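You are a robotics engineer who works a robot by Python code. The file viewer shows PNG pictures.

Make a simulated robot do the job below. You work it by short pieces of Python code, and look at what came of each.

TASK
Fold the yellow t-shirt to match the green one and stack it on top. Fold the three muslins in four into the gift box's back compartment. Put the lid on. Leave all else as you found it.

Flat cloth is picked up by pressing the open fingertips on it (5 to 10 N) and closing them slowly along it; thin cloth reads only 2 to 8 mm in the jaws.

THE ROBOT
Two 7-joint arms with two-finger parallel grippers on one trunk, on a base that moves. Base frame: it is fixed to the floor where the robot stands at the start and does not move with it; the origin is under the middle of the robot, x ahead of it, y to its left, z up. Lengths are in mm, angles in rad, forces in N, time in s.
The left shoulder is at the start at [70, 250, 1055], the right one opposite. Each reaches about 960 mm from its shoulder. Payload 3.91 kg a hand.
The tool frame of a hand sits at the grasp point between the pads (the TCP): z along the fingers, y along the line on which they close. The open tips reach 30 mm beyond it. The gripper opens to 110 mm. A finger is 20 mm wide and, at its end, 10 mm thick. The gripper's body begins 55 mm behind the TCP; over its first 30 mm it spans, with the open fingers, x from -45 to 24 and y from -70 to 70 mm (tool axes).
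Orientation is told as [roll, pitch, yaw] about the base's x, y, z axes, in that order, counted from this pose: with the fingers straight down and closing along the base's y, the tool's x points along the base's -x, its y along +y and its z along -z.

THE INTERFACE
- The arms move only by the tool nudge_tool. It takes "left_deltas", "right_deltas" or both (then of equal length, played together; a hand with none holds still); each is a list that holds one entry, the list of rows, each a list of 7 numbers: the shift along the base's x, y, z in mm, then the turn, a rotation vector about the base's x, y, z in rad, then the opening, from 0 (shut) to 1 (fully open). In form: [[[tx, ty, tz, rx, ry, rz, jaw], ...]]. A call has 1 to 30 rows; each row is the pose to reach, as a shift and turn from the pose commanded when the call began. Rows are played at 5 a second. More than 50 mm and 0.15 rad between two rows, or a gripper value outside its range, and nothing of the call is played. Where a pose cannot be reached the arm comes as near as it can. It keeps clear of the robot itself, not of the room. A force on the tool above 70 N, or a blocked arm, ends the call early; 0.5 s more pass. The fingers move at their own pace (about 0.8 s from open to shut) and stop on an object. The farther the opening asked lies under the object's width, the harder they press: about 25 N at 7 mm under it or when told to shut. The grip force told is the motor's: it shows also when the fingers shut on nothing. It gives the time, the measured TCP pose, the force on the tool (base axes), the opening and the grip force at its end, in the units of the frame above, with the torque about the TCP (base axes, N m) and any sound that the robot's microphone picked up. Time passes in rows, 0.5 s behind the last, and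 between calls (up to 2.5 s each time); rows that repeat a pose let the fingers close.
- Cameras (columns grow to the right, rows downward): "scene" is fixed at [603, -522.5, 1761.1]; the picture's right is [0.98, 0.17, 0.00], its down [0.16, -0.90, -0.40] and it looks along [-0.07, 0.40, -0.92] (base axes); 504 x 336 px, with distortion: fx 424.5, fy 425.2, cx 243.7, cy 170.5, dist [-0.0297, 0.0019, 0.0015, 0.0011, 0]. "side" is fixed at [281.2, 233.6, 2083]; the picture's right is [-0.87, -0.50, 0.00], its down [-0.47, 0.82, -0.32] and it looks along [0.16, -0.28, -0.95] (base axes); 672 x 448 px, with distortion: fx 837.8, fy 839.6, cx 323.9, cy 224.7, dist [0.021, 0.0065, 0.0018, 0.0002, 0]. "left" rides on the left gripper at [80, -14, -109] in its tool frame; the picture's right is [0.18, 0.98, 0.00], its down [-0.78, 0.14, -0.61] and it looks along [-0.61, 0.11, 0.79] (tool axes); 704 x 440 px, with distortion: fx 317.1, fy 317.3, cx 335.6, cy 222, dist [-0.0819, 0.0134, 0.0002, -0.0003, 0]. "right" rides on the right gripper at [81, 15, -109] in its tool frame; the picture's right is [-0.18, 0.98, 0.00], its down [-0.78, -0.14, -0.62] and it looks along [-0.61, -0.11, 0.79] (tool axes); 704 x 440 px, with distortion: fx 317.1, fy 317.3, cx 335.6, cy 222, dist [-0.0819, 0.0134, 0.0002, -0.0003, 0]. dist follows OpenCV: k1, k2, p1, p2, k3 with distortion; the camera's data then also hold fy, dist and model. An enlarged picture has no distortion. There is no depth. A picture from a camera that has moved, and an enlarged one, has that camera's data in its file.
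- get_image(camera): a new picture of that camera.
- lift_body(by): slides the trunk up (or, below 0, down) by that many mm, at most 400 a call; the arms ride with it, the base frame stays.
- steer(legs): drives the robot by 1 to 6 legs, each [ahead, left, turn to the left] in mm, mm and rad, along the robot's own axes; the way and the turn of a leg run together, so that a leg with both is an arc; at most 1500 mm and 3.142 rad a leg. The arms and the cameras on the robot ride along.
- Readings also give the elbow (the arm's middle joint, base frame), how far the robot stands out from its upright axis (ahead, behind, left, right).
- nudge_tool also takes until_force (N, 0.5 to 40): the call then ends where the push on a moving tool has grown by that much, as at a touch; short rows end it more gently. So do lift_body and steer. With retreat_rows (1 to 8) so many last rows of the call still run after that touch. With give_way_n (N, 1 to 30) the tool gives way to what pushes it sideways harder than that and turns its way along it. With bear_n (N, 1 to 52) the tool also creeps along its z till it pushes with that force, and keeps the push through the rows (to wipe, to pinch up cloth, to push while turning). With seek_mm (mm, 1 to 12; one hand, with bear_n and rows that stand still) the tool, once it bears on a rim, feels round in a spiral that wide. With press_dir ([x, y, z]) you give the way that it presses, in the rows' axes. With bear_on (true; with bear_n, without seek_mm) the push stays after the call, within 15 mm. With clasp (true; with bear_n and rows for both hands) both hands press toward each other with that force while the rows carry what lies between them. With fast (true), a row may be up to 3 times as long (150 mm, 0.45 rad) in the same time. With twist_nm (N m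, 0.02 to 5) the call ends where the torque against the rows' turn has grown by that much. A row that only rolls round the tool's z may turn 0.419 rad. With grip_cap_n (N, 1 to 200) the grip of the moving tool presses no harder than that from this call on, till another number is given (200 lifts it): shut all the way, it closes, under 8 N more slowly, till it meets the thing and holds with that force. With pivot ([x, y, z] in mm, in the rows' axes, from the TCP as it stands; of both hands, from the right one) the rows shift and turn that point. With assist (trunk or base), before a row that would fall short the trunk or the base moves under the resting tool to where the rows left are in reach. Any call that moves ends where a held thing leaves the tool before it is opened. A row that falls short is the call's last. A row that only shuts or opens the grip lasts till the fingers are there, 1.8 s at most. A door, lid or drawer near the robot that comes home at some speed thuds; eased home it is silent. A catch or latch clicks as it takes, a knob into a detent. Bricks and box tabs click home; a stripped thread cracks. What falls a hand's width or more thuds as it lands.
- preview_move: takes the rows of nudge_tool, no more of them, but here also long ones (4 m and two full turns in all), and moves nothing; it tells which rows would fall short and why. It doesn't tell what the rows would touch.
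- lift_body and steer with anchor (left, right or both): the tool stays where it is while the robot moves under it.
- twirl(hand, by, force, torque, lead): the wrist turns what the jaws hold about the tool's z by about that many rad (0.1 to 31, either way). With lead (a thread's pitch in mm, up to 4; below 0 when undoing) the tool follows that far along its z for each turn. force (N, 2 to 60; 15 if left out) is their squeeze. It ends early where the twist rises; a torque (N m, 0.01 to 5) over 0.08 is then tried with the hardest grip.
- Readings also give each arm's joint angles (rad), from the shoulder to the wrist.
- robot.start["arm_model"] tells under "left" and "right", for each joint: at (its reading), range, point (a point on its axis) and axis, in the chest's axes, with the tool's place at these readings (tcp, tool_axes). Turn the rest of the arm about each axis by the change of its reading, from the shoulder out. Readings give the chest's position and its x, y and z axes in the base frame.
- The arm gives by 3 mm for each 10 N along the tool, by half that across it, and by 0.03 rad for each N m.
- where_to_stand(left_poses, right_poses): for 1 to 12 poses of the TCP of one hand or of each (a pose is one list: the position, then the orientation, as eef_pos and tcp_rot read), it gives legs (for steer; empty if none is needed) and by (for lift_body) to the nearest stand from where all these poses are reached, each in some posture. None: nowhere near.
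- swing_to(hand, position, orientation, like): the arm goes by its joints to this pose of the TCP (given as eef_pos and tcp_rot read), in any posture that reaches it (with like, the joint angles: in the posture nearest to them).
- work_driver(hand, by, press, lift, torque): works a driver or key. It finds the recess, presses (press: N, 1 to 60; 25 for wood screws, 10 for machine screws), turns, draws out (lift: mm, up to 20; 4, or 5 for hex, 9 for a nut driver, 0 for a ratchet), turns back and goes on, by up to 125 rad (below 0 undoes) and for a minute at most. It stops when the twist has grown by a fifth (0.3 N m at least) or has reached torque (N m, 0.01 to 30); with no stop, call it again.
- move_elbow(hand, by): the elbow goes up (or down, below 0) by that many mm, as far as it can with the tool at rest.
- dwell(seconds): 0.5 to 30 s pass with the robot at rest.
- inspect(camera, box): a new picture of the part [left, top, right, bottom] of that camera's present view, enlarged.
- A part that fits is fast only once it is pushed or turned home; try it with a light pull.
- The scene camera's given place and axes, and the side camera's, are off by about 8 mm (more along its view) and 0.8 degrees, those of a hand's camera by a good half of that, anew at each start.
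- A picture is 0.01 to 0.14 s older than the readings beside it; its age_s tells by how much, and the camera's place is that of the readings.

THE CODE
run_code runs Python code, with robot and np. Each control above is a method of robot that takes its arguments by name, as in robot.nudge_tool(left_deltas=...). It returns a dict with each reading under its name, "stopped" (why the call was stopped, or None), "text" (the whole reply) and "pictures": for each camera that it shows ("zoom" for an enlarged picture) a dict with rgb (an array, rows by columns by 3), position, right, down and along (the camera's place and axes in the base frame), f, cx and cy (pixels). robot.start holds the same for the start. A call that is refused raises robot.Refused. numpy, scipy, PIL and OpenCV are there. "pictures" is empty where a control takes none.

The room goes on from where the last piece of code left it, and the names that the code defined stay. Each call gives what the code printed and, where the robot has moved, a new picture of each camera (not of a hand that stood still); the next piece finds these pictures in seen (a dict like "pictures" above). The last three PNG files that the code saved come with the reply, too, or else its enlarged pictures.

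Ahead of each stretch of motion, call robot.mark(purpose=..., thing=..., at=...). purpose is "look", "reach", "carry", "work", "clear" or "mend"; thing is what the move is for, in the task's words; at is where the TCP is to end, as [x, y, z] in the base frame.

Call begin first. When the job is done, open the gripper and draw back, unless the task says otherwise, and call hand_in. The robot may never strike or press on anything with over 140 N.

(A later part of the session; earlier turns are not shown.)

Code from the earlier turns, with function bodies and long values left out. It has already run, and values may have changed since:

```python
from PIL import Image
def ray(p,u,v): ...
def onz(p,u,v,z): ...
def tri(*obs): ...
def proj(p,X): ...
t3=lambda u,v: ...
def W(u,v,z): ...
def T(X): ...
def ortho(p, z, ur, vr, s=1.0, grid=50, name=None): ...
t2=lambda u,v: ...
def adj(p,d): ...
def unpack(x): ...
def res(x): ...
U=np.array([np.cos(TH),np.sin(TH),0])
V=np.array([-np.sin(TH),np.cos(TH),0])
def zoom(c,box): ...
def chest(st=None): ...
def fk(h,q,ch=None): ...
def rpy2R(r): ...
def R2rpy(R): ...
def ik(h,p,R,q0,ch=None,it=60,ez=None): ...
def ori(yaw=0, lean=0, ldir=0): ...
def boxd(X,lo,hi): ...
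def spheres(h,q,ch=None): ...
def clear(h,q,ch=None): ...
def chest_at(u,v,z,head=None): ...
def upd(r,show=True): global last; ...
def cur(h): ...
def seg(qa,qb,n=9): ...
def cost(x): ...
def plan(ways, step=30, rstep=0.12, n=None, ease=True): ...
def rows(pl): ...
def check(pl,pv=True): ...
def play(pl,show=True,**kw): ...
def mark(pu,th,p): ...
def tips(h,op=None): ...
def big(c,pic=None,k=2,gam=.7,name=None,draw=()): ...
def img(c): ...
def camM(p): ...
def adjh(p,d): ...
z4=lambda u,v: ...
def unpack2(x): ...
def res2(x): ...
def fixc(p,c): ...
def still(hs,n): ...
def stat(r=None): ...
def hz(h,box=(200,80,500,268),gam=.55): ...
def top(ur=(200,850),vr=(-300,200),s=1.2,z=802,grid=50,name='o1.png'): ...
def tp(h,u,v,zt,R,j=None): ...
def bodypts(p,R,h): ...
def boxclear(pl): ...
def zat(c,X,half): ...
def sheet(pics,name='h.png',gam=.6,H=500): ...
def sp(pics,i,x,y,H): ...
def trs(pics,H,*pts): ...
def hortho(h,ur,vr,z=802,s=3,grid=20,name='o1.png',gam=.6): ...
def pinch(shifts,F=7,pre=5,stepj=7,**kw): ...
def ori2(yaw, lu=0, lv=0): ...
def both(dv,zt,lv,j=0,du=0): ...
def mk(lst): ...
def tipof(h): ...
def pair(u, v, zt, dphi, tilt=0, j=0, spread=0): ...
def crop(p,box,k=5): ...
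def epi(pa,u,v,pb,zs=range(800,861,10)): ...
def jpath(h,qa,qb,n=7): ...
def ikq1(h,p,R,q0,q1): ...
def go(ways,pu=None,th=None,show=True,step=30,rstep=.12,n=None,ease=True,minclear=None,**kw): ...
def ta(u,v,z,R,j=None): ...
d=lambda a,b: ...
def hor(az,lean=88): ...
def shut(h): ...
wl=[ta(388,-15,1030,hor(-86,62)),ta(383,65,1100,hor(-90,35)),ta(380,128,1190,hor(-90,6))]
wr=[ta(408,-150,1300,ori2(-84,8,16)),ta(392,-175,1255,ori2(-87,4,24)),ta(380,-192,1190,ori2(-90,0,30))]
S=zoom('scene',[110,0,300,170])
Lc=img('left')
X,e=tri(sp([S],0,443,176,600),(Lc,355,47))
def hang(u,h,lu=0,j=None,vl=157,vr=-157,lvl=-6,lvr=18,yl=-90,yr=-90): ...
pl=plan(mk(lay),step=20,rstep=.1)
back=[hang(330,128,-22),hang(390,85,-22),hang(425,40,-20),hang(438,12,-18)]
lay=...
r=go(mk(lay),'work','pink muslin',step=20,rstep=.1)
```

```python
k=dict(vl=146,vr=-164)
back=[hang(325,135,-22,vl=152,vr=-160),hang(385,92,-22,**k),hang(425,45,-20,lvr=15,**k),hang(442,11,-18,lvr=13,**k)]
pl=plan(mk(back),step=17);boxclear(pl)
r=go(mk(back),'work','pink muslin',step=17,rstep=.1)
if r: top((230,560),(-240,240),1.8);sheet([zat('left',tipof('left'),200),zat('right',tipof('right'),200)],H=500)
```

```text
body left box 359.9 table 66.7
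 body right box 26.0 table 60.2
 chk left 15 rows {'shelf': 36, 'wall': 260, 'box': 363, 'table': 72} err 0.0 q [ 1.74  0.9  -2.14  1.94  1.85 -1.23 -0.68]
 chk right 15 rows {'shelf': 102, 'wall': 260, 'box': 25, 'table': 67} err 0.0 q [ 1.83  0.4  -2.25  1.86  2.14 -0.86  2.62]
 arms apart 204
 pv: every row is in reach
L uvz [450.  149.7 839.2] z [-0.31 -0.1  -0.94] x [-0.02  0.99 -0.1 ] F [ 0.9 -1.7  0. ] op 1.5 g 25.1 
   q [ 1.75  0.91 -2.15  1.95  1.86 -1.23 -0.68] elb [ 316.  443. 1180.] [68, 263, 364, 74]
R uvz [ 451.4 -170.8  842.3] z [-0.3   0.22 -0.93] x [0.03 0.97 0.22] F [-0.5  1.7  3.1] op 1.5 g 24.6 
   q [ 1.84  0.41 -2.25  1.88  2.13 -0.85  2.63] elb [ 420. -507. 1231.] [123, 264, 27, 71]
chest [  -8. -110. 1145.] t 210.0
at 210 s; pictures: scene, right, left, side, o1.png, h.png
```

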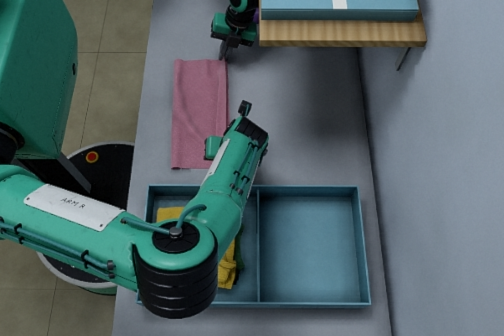

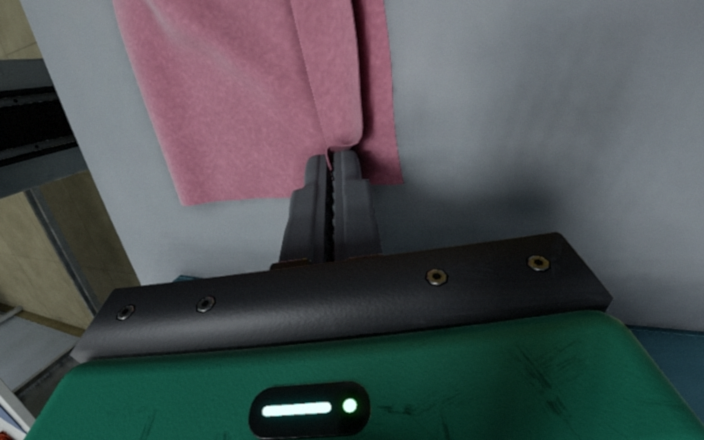

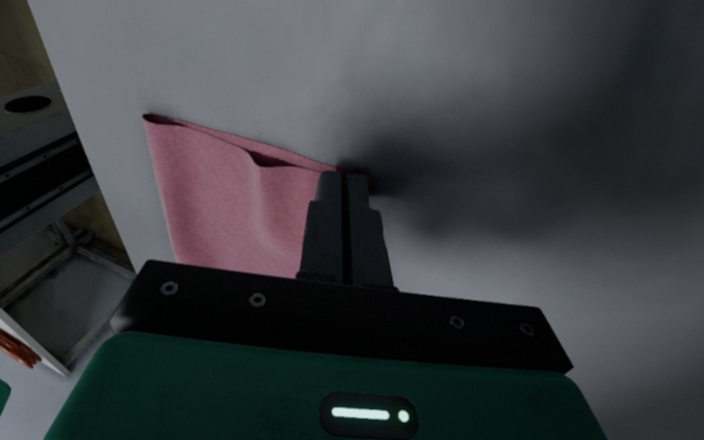

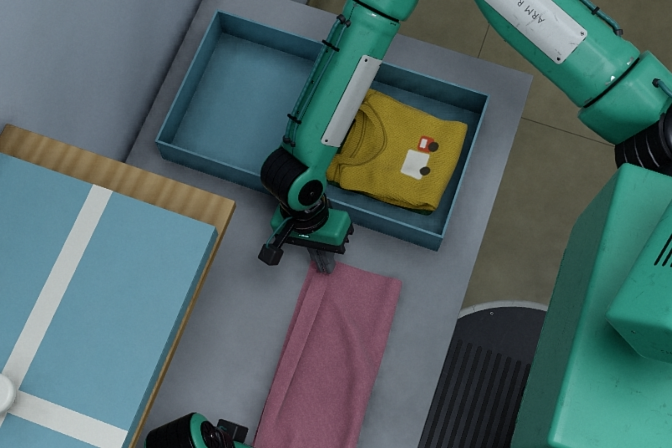

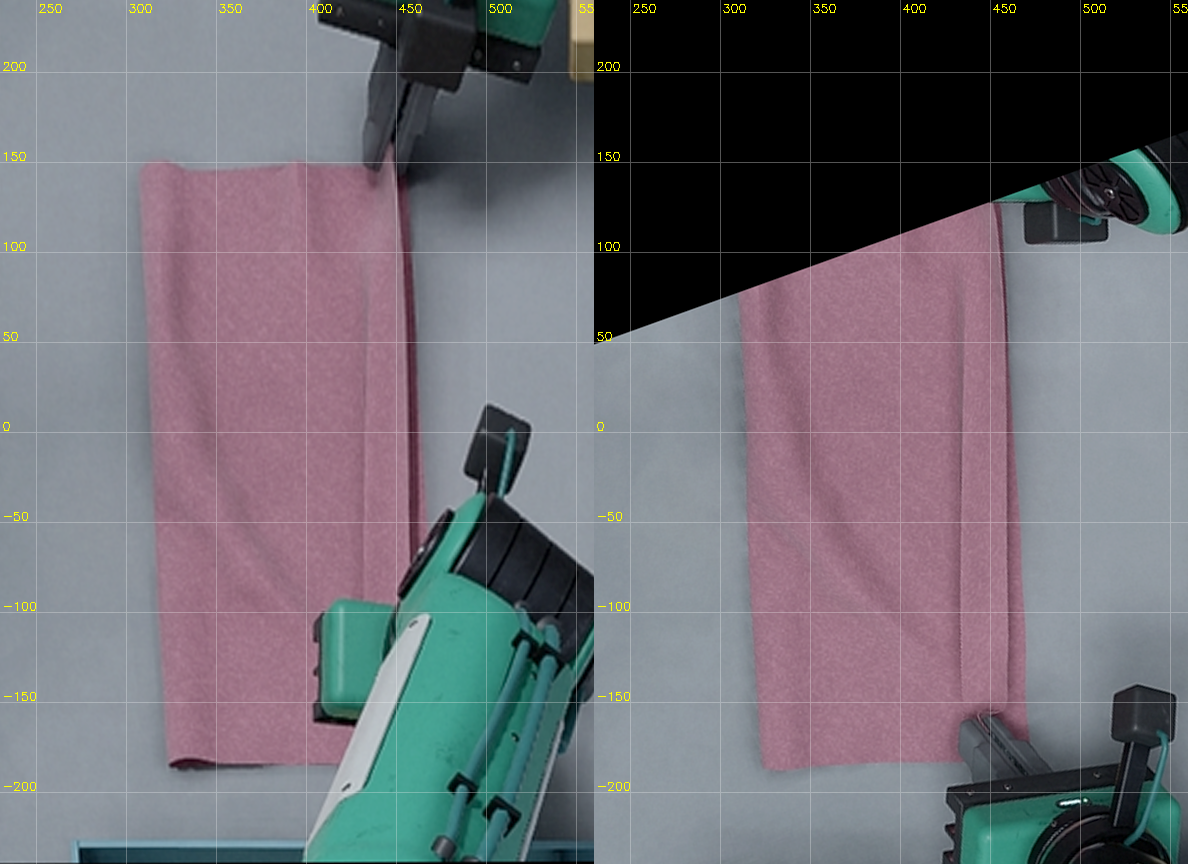

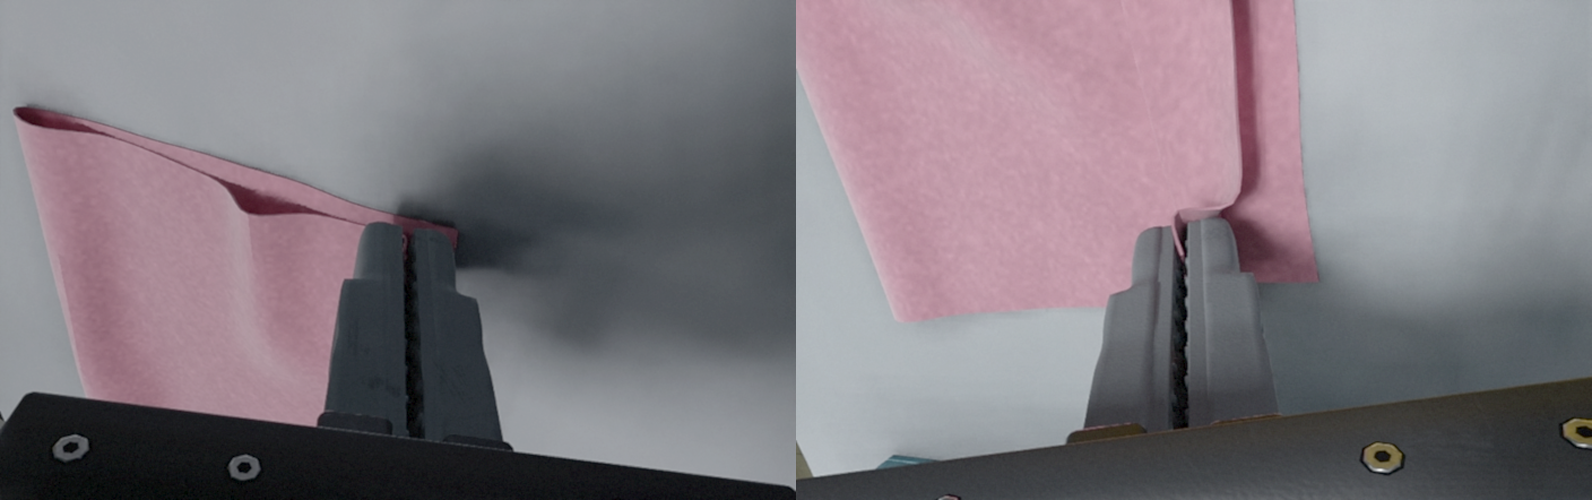

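```python
def hang2(ul,ur,h,j,lu=-18,vl=145,vr=-163): return tp('left',ul,vl,h,ori2(-90,lu,-6),j),tp('right',ur,vr,h+2,ori2(-90,lu,13),j)
mark('clear','pink muslin',W(470,146,890))
r=play(plan(mk([hang2(439,449,13,0),hang2(448,458,18,22),hang2(458,468,23,40)]),n=4,ease=False),show=False)
r=go(mk([hang2(462,474,45,40,-10),hang2(445,460,75,40,0)]),step=22)
top((230,560),(-240,240),1.8)
```

```text
chk left 4 rows {'shelf': 43, 'wall': 259, 'box': 365, 'table': 105} err 0.0 q [ 1.91  1.04 -2.12  2.19  1.61 -1.17 -0.48]
 chk right 4 rows {'shelf': 86, 'wall': 247, 'box': 45, 'table': 101} err 0.0 q [ 2.08  0.39 -2.32  2.06  1.87 -0.68  2.93]
 arms apart 203
 pv: every row is in reach
L uvz [445.3 147.7 905.1] z [-0.   -0.11 -0.99] x [ 0.    0.99 -0.11] F [ 0.2  0.1 -0.1] op 39.5 g 0.0 
   q [ 1.92  1.04 -2.13  2.2   1.61 -1.17 -0.47] elb [ 268.  475. 1209.] [55, 305, 378, 160]
R uvz [ 460.1 -169.7  909.2] z [ 0.    0.23 -0.97] x [0.   0.97 0.23] F [-0.2  0.2 -0.1] op 40.3 g 0.1 
   q [ 2.1   0.39 -2.33  2.07  1.87 -0.67  2.94] elb [ 388. -499. 1322.] [91, 291, 93, 157]
chest [  -8. -110. 1145.] t 213.0
at 213 s; pictures: scene, right, left, side, o1.png
```

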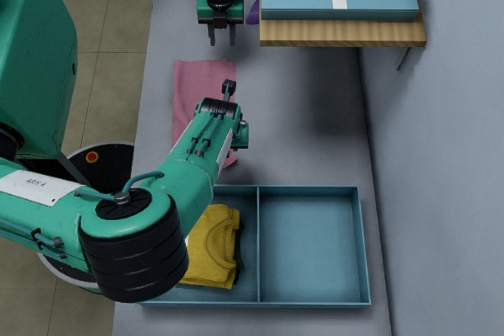

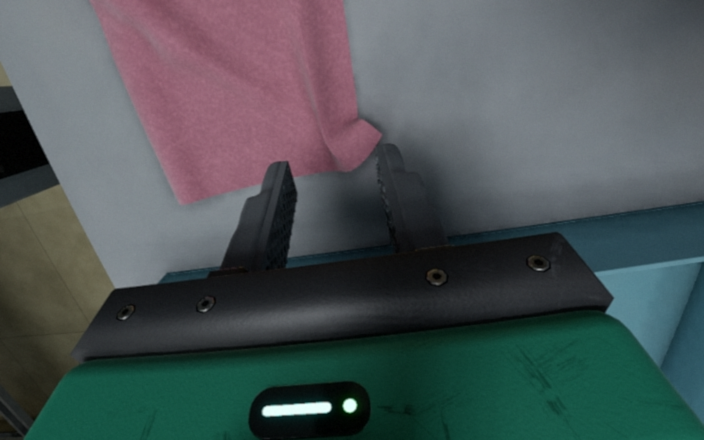

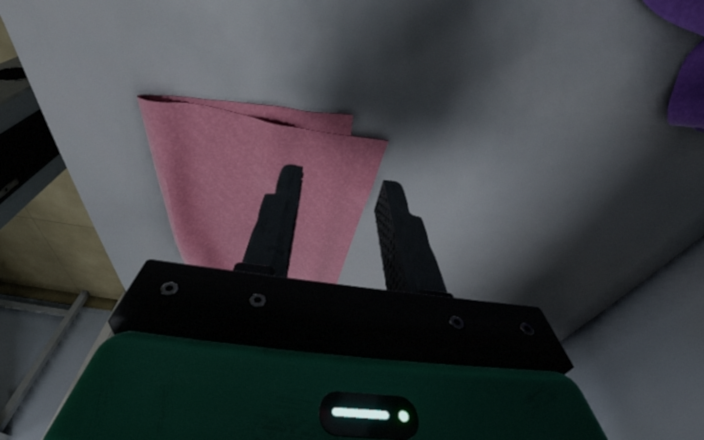

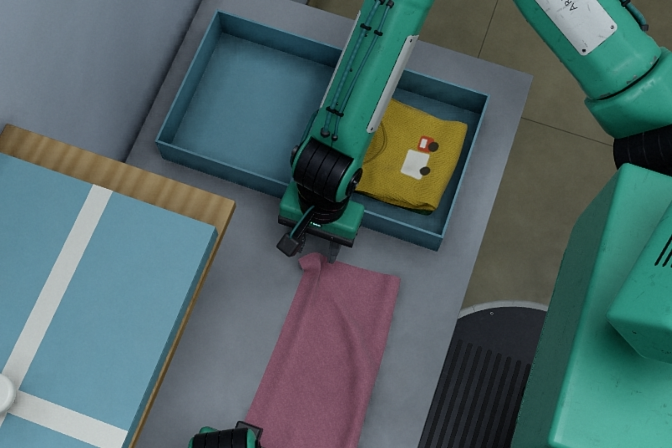

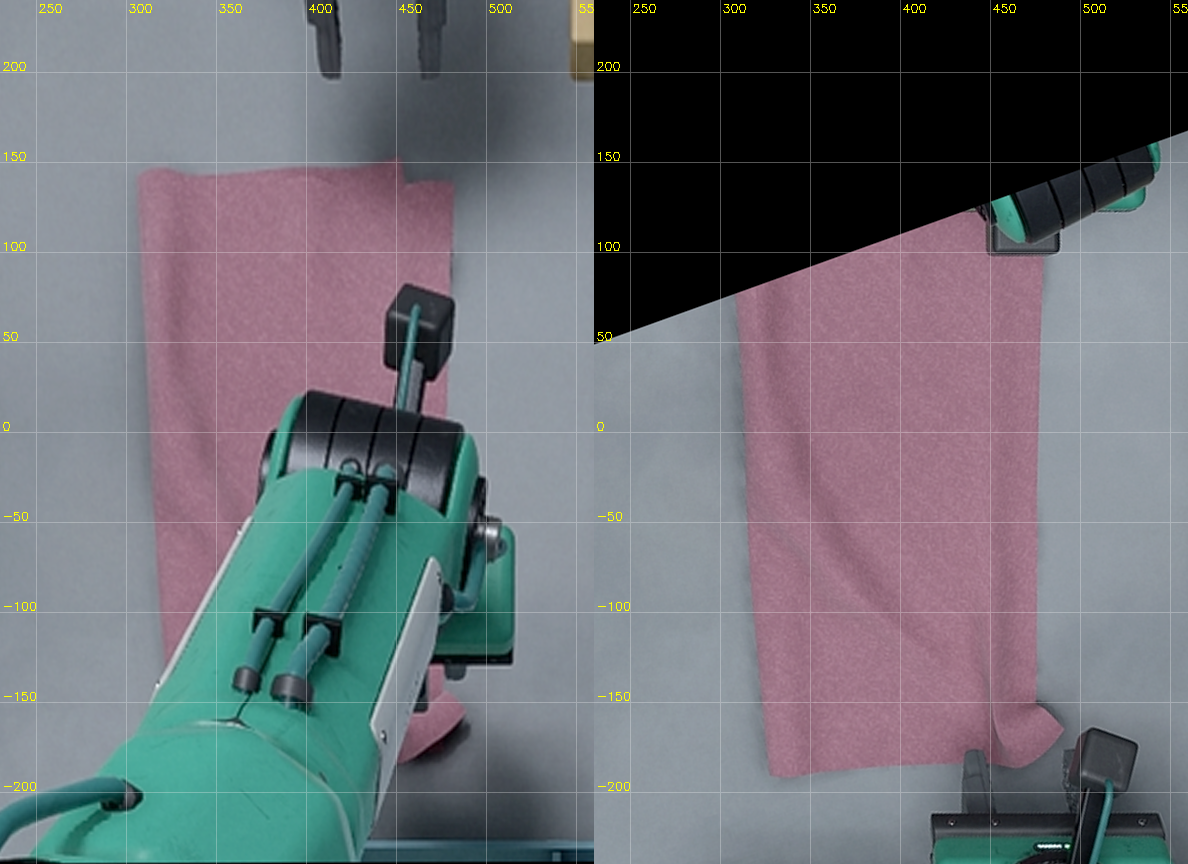

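```python
ZZ=[zat('right',W(455,-165,805),70),zat('side',W(455,-160,805),56)]
sheet(ZZ,H=600,gam=.8)
a=hortho('right',(300,520),(-220,-40),s=4,gam=.9,name=None);b=hortho('left',(290,510),(0,180),s=4,gam=.6,name=None)
Image.fromarray(np.hstack([a,b])).save('o1.png')
```

```text
at 213 s; pictures: h.png, o1.png
```

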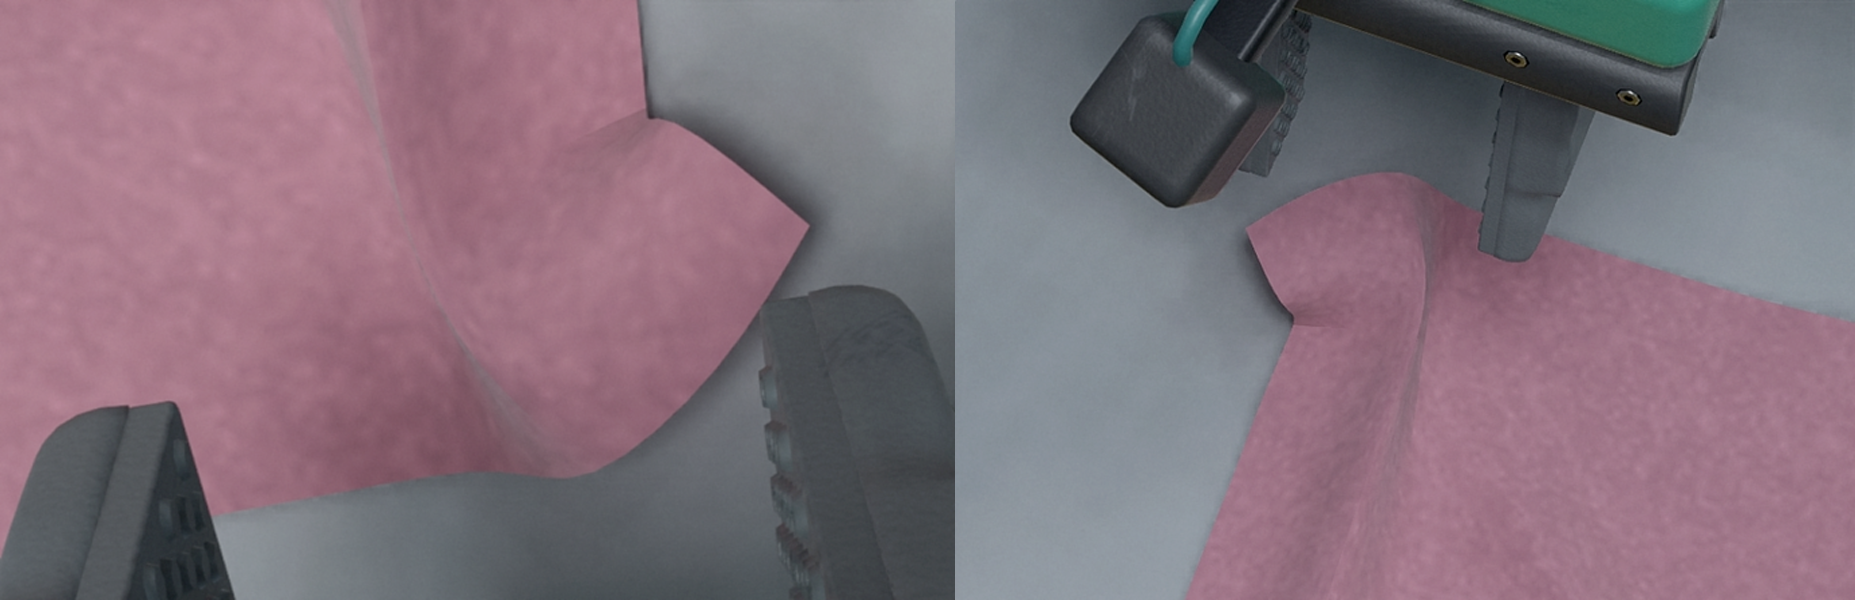

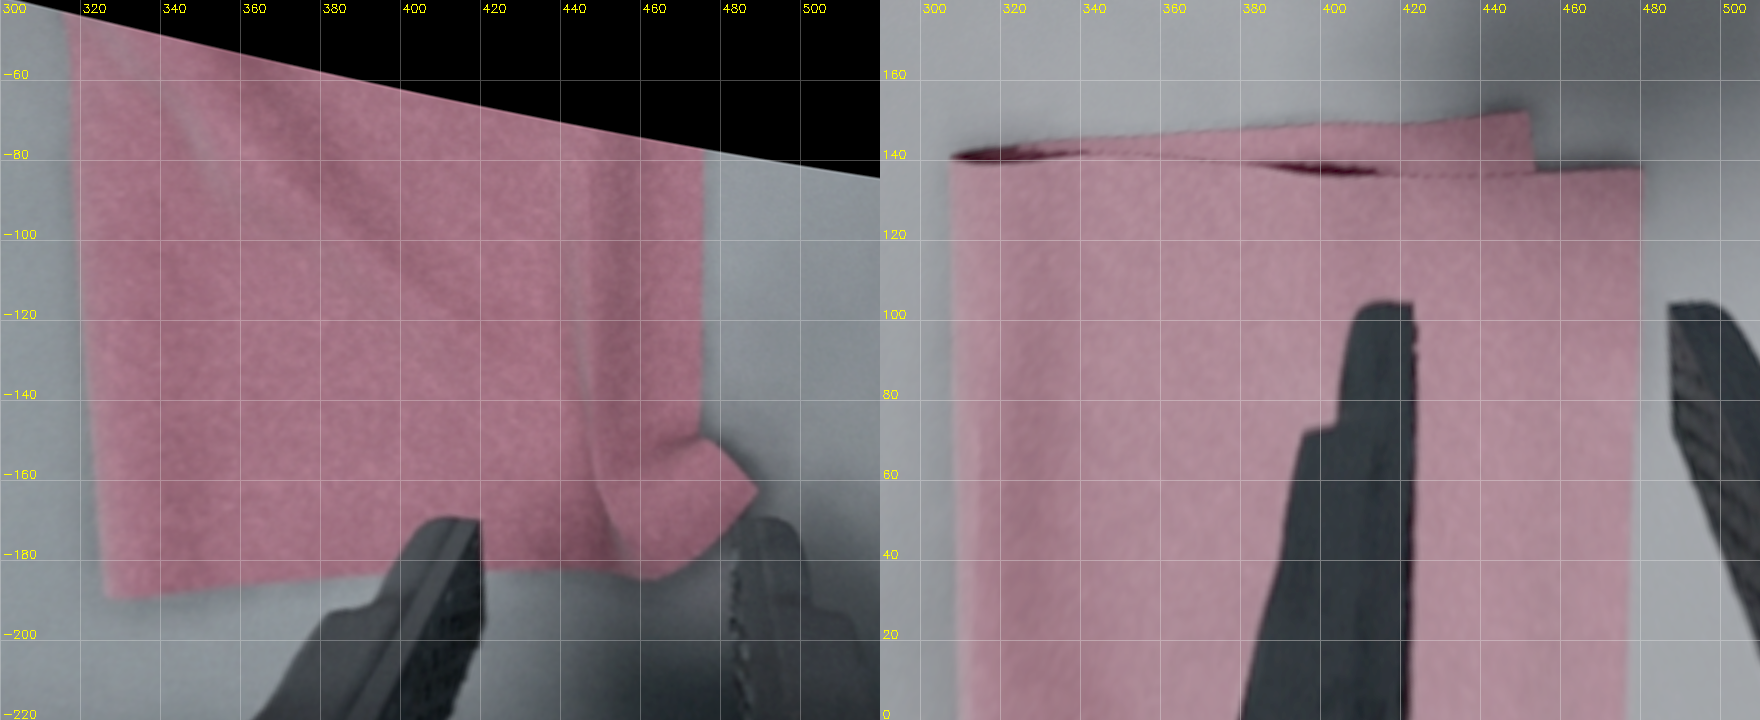

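```python
for a,b in[((810,226),(1246,229)),((570,477),(1405,173)),((650,118),(1294,322)),((690,400),(1330,185))]: print(trs(ZZ,600,a,b))
```

```text
(array([ 488.3, -159.8,  819.2]), [0.2, 0.2])
(array([ 462.1, -179.1,  825.1]), [0.4, 0.4])
(array([ 474.9, -149.4,  803.1]), [0.2, 0.2])
(array([ 474.9, -172.6,  825.5]), [0.4, 0.4])
at 213 s; pictures: none, as the robot has not moved
```

```python
wl=[tp('left',460,125,45,ori2(-140,2,-3),42),tp('left',469,110,20,ori2(-180,0,0),42),tp('left',469,110,6,ori2(-180,0,0),42)]
wr=[tp('right',470,-165,50,ori2(-85,0,8),42),tp('right',480,-164,30,ori2(-80,0,4),40),tp('right',480,-164,5,ori2(-80,0,4),40)]
r=go({'left':wl,'right':wr},'mend','pink muslin',step=20,rstep=.14)
if r: sheet([zat('left',tipof('left'),110),zat('right',tipof('right'),110)],H=520)
```

```text
chk left 15 rows {'shelf': 53, 'wall': 241, 'box': 292, 'table': 90} err 0.0 q [ 1.79  0.8  -2.18  2.07  1.48 -1.1  -1.9 ]
 chk right 15 rows {'shelf': 82, 'wall': 263, 'box': 39, 'table': 89} err 0.0 q [ 1.97  0.23 -2.39  1.92  1.79 -0.72  2.82]
 arms apart 109
 pv: every row is in reach
L uvz [469.2 110.5 835.3] z [-0. -0. -1.] x [ 1. -0. -0.] F [ 0.3  0.  -0.1] op 42.6 g 0.0 
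   q [ 1.79  0.81 -2.19  2.08  1.48 -1.1  -1.89] elb [ 343.  416. 1198.] [75, 243, 293, 92]
R uvz [ 480.7 -166.1  836.7] z [ 0.    0.06 -1.  ] x [-0.17  0.98  0.06] F [-0.2 -0.1  0. ] op 40.3 g 0.1 
   q [ 1.96  0.25 -2.37  1.93  1.76 -0.75  2.85] elb [ 424. -446. 1280.] [102, 266, 41, 91]
chest [  -8. -110. 1145.] t 217.2
at 217 s; pictures: scene, right, left, side, h.png
```

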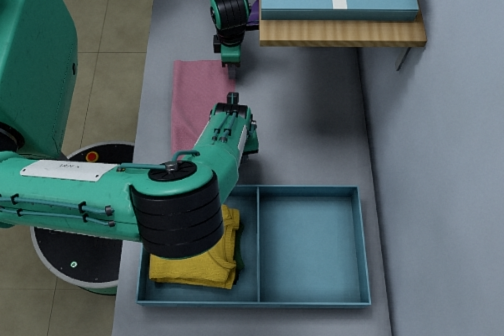

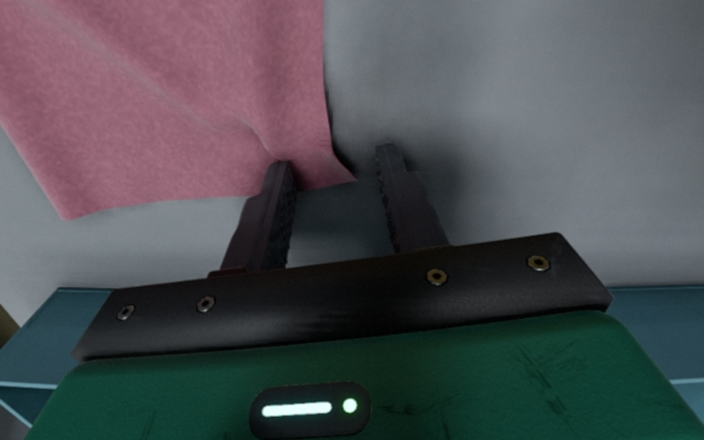

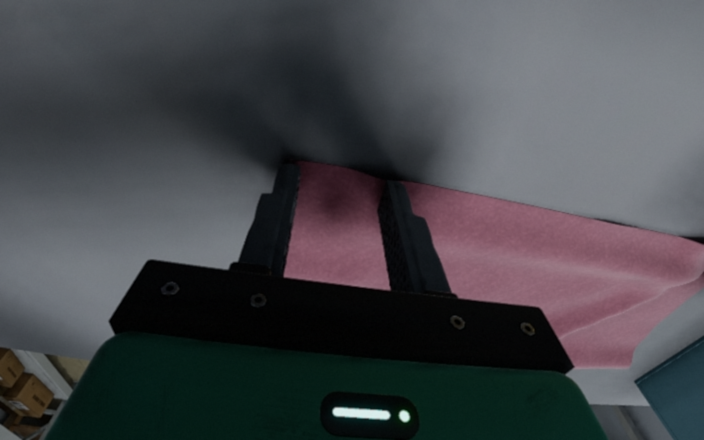

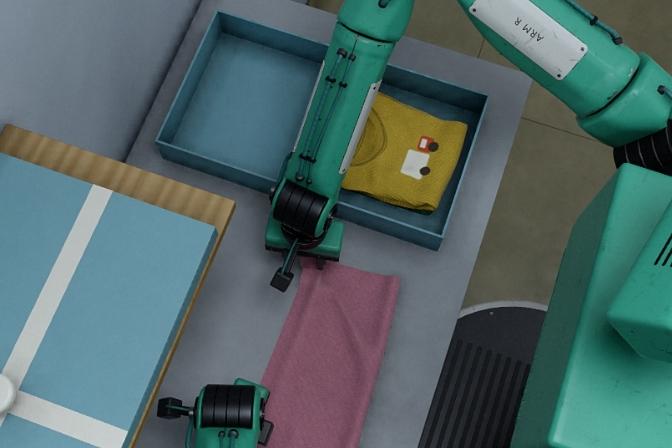

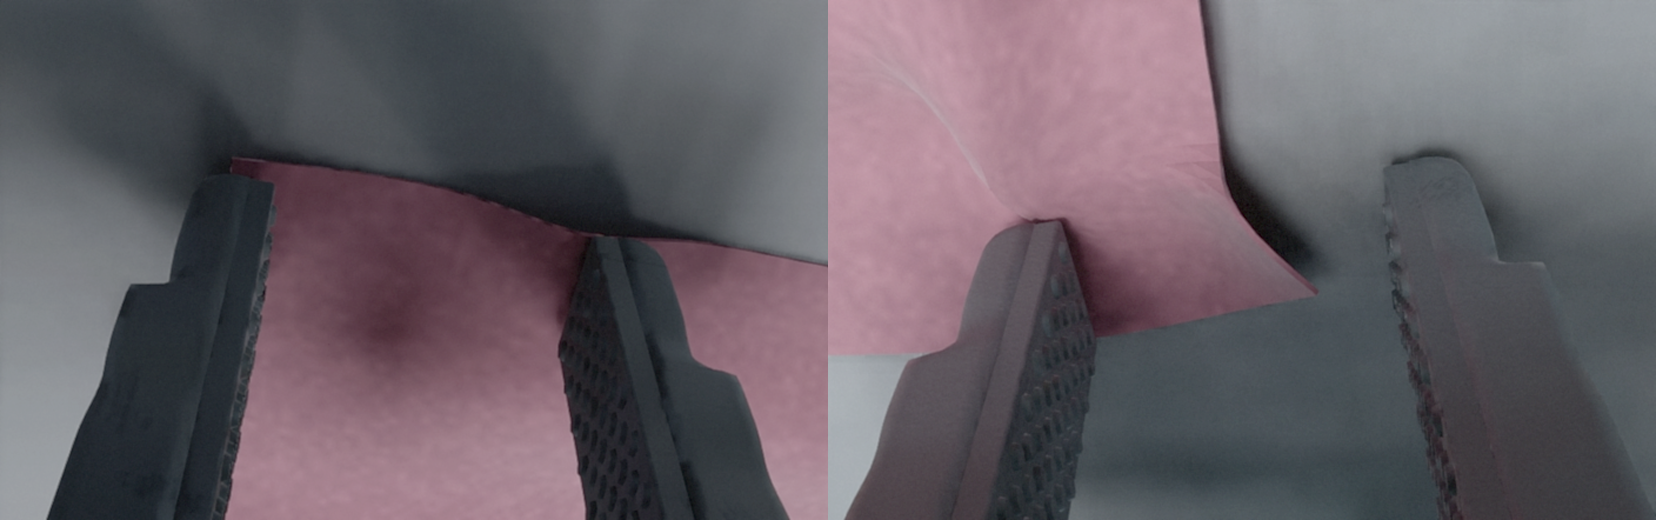

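```python
mark('mend','pink muslin',W(466,-162,836))
r=pinch({'left':-15*V},F=7,pre=4,show=False)
p,R=cur('right');y=R[:,1]*np.sign(R[:,1]@U)
r=play({'right':[(p-y*4,R,40),(p-y*8,R,31),(p-y*12,R,23),(p-y*16,R,15),(p-y*17,R,0),(p-y*17,R,0),(p-y*17,R,0)]})
sheet([zat('left',tipof('left'),110),zat('right',tipof('right'),110)],H=520)
```

```text
L uvz [469.   94.6 831. ] z [-0. -0. -1.] x [ 1.  0. -0.] F [1.  0.5 4.9] op 2.3 g 3.9 
   q [ 1.77  0.77 -2.17  2.07  1.47 -1.1  -1.85] elb [ 354.  403. 1194.] [74, 243, 276, 88]
R uvz [ 464.1 -168.9  837.5] z [ 0.    0.07 -1.  ] x [-0.17  0.98  0.06] F [ 0.2 -0.3  2. ] op 1.5 g 24.9 
   q [ 1.92  0.3  -2.3   1.98  1.67 -0.81  2.91] elb [ 425. -467. 1263.] [111, 282, 39, 92]
chest [  -8. -110. 1146.] t 227.1
at 227 s; pictures: scene, right, left, side, h.png
```

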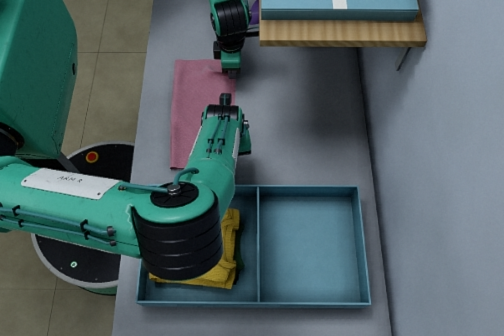

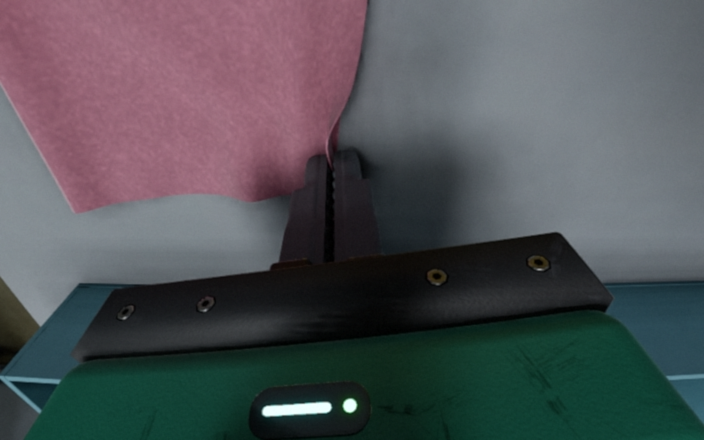

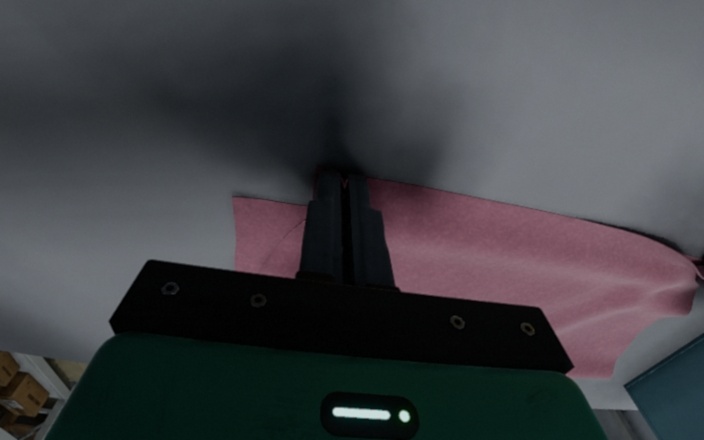

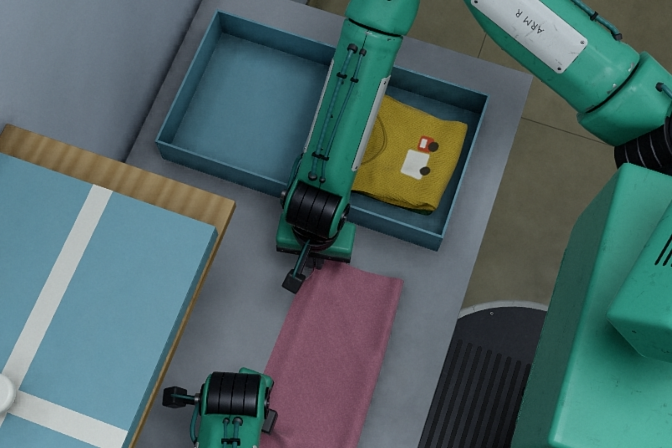

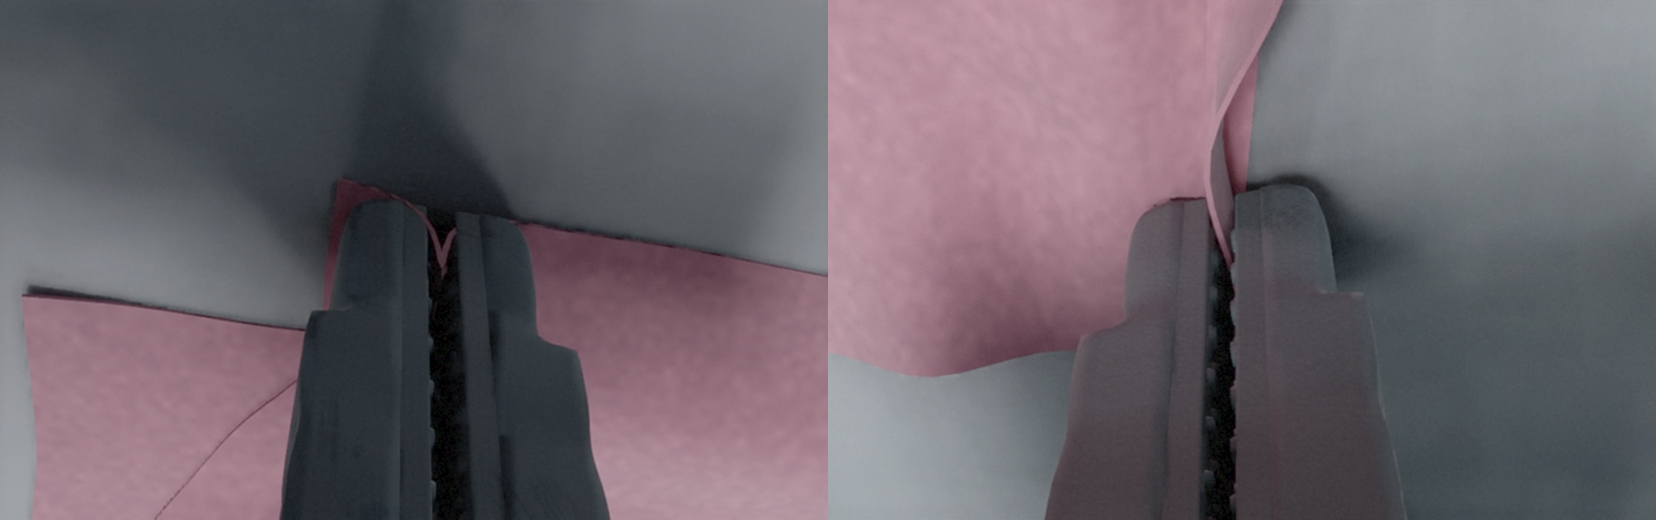

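```python
def two(ul,vl,hl,ur,vr,hr,lu,j=0,yr=-72): return tp('left',ul,vl,hl,ori2(-180,lu,0),j),tp('right',ur,vr,hr,ori2(yr,lu,4),j)
lst=[two(445,97,55,442,-166,48,-5,yr=-76),two(385,100,115,390,-165,100,-12),two(305,102,135,318,-165,118,-20)]
r=go(mk(lst),'mend','pink muslin',step=22,show=True)
if r: top((230,560),(-240,240),1.8)
```

```text
chk left 12 rows {'shelf': 41, 'wall': 241, 'box': 278, 'table': 94} err 0.0 q [ 2.    0.93 -2.07  2.38  2.   -1.37 -1.84]
 chk right 12 rows {'shelf': 70, 'wall': 281, 'box': 42, 'table': 97} err 0.0 q [ 2.01  0.42 -2.08  2.21  2.13 -1.02  2.7 ]
 arms apart 98
 pv: every row is in reach
L uvz [314.8 102.5 961.4] z [-0.34  0.   -0.94] x [ 0.94 -0.   -0.34] F [ 0.8 -0.2 -0.8] op 2.3 g 4.2 
   q [ 2.    0.93 -2.06  2.4   1.99 -1.37 -1.83] elb [ 293.  449. 1241.] [103, 364, 321, 211]
R uvz [ 328.5 -167.3  948.3] z [-0.34  0.06 -0.94] x [-0.28  0.94  0.17] F [0.3 0.  0.1] op 1.5 g 25.1 
   q [ 2.02  0.42 -2.08  2.22  2.13 -1.03  2.7 ] elb [ 396. -510. 1297.] [108, 354, 127, 179]
chest [  -9. -110. 1144.] t 230.0
at 230 s; pictures: scene, right, left, side, o1.png
```

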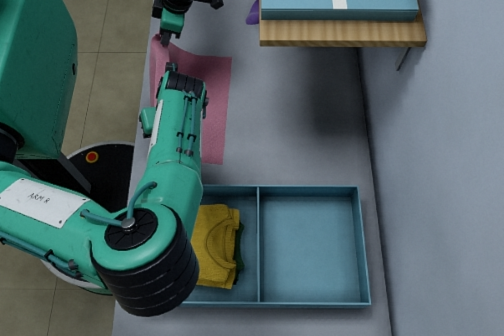

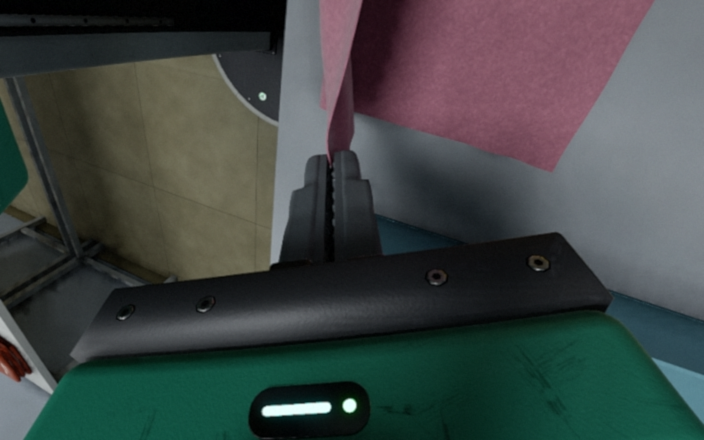

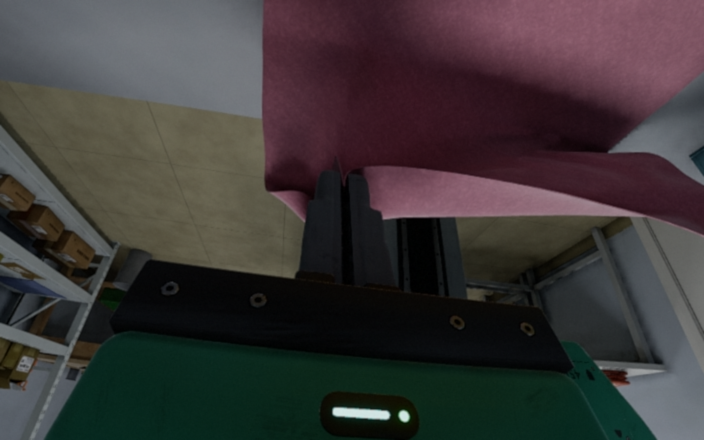

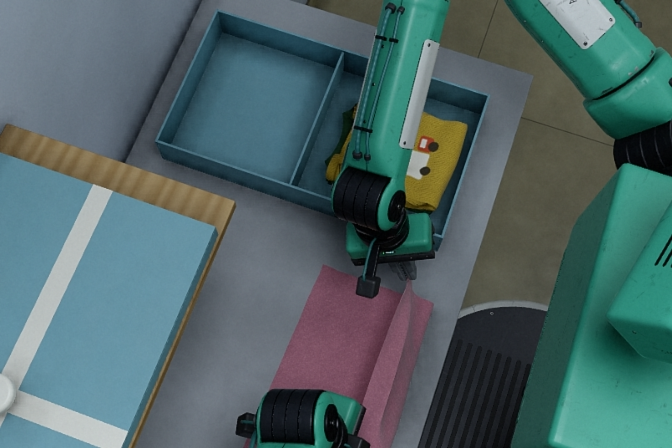

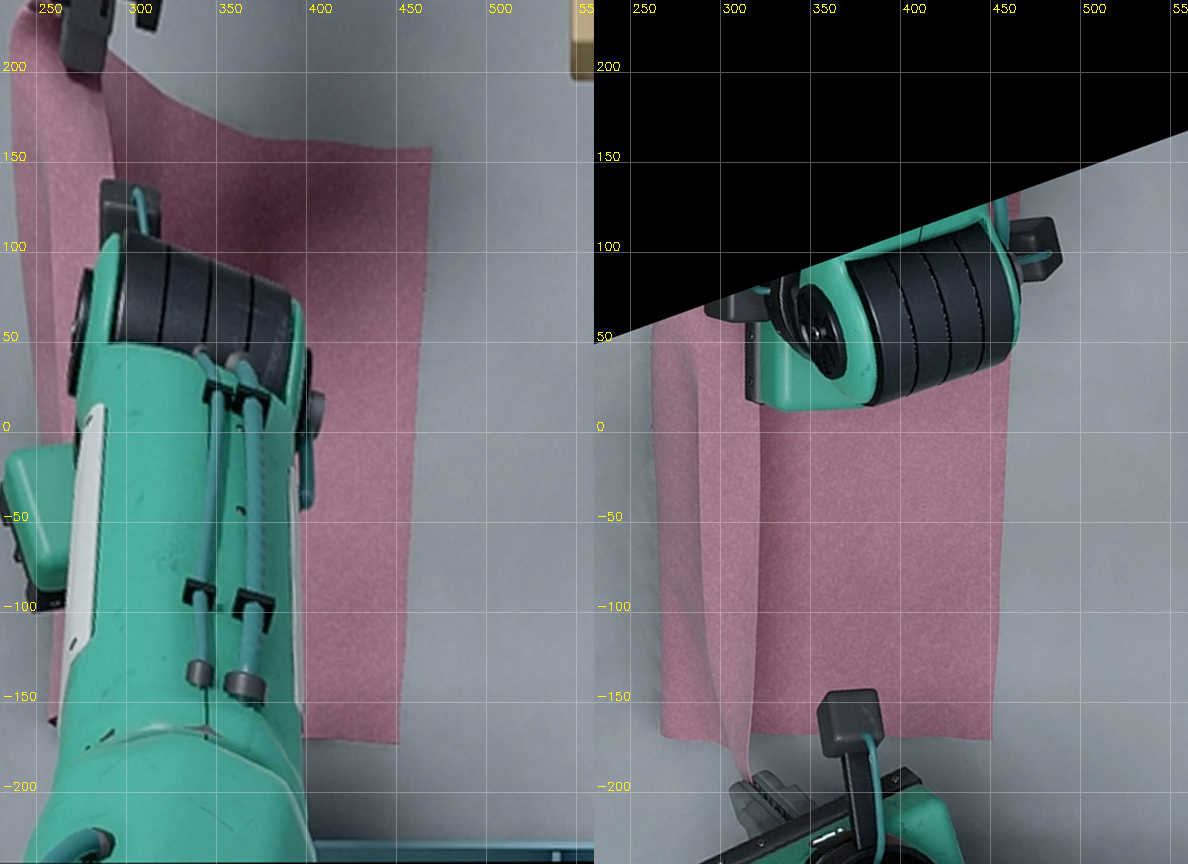

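```python
lst=[two(375,105,118,365,-163,102,-18),two(430,108,62,405,-162,54,-12),two(453,109,10,420,-161,10,-6,yr=-76)]
r=go(mk(lst),'mend','pink muslin',step=18,show=True)
if r:
    top((230,560),(-240,240),1.8)
    a=hortho('right',(270,500),(-220,-40),s=4,gam=.9,name=None);b=hortho('left',(270,500),(20,200),s=4,gam=.6,name=None)
    Image.fromarray(np.hstack([a,b])).save('o2.png')
```

```text
chk left 13 rows {'shelf': 31, 'wall': 242, 'box': 291, 'table': 93} err 0.0 q [ 1.77  0.8  -2.16  2.05  1.6  -1.15 -1.96]
 chk right 13 rows {'shelf': 74, 'wall': 312, 'box': 45, 'table': 89} err 0.0 q [ 1.9   0.31 -2.27  2.02  1.77 -0.84  2.81]
 arms apart 100
 pv: every row is in reach
L uvz [457.4 109.7 839.4] z [-0.1   0.   -0.99] x [ 0.99 -0.   -0.1 ] F [-0.2 -1.8 -0.4] op 2.3 g 3.4 
   q [ 1.78  0.81 -2.16  2.06  1.59 -1.16 -1.96] elb [ 343.  416. 1193.] [70, 244, 292, 95]
R uvz [ 423.2 -163.   841.5] z [-0.11  0.08 -0.99] x [-0.23  0.97  0.1 ] F [0.3 1.9 0. ] op 1.5 g 24.7 
   q [ 1.9   0.32 -2.27  2.04  1.76 -0.84  2.83] elb [ 425. -473. 1257.] [118, 316, 45, 90]
chest [  -8. -110. 1144.] t 235.0
at 235 s; pictures: scene, right, left, side, o1.png, o2.png
```

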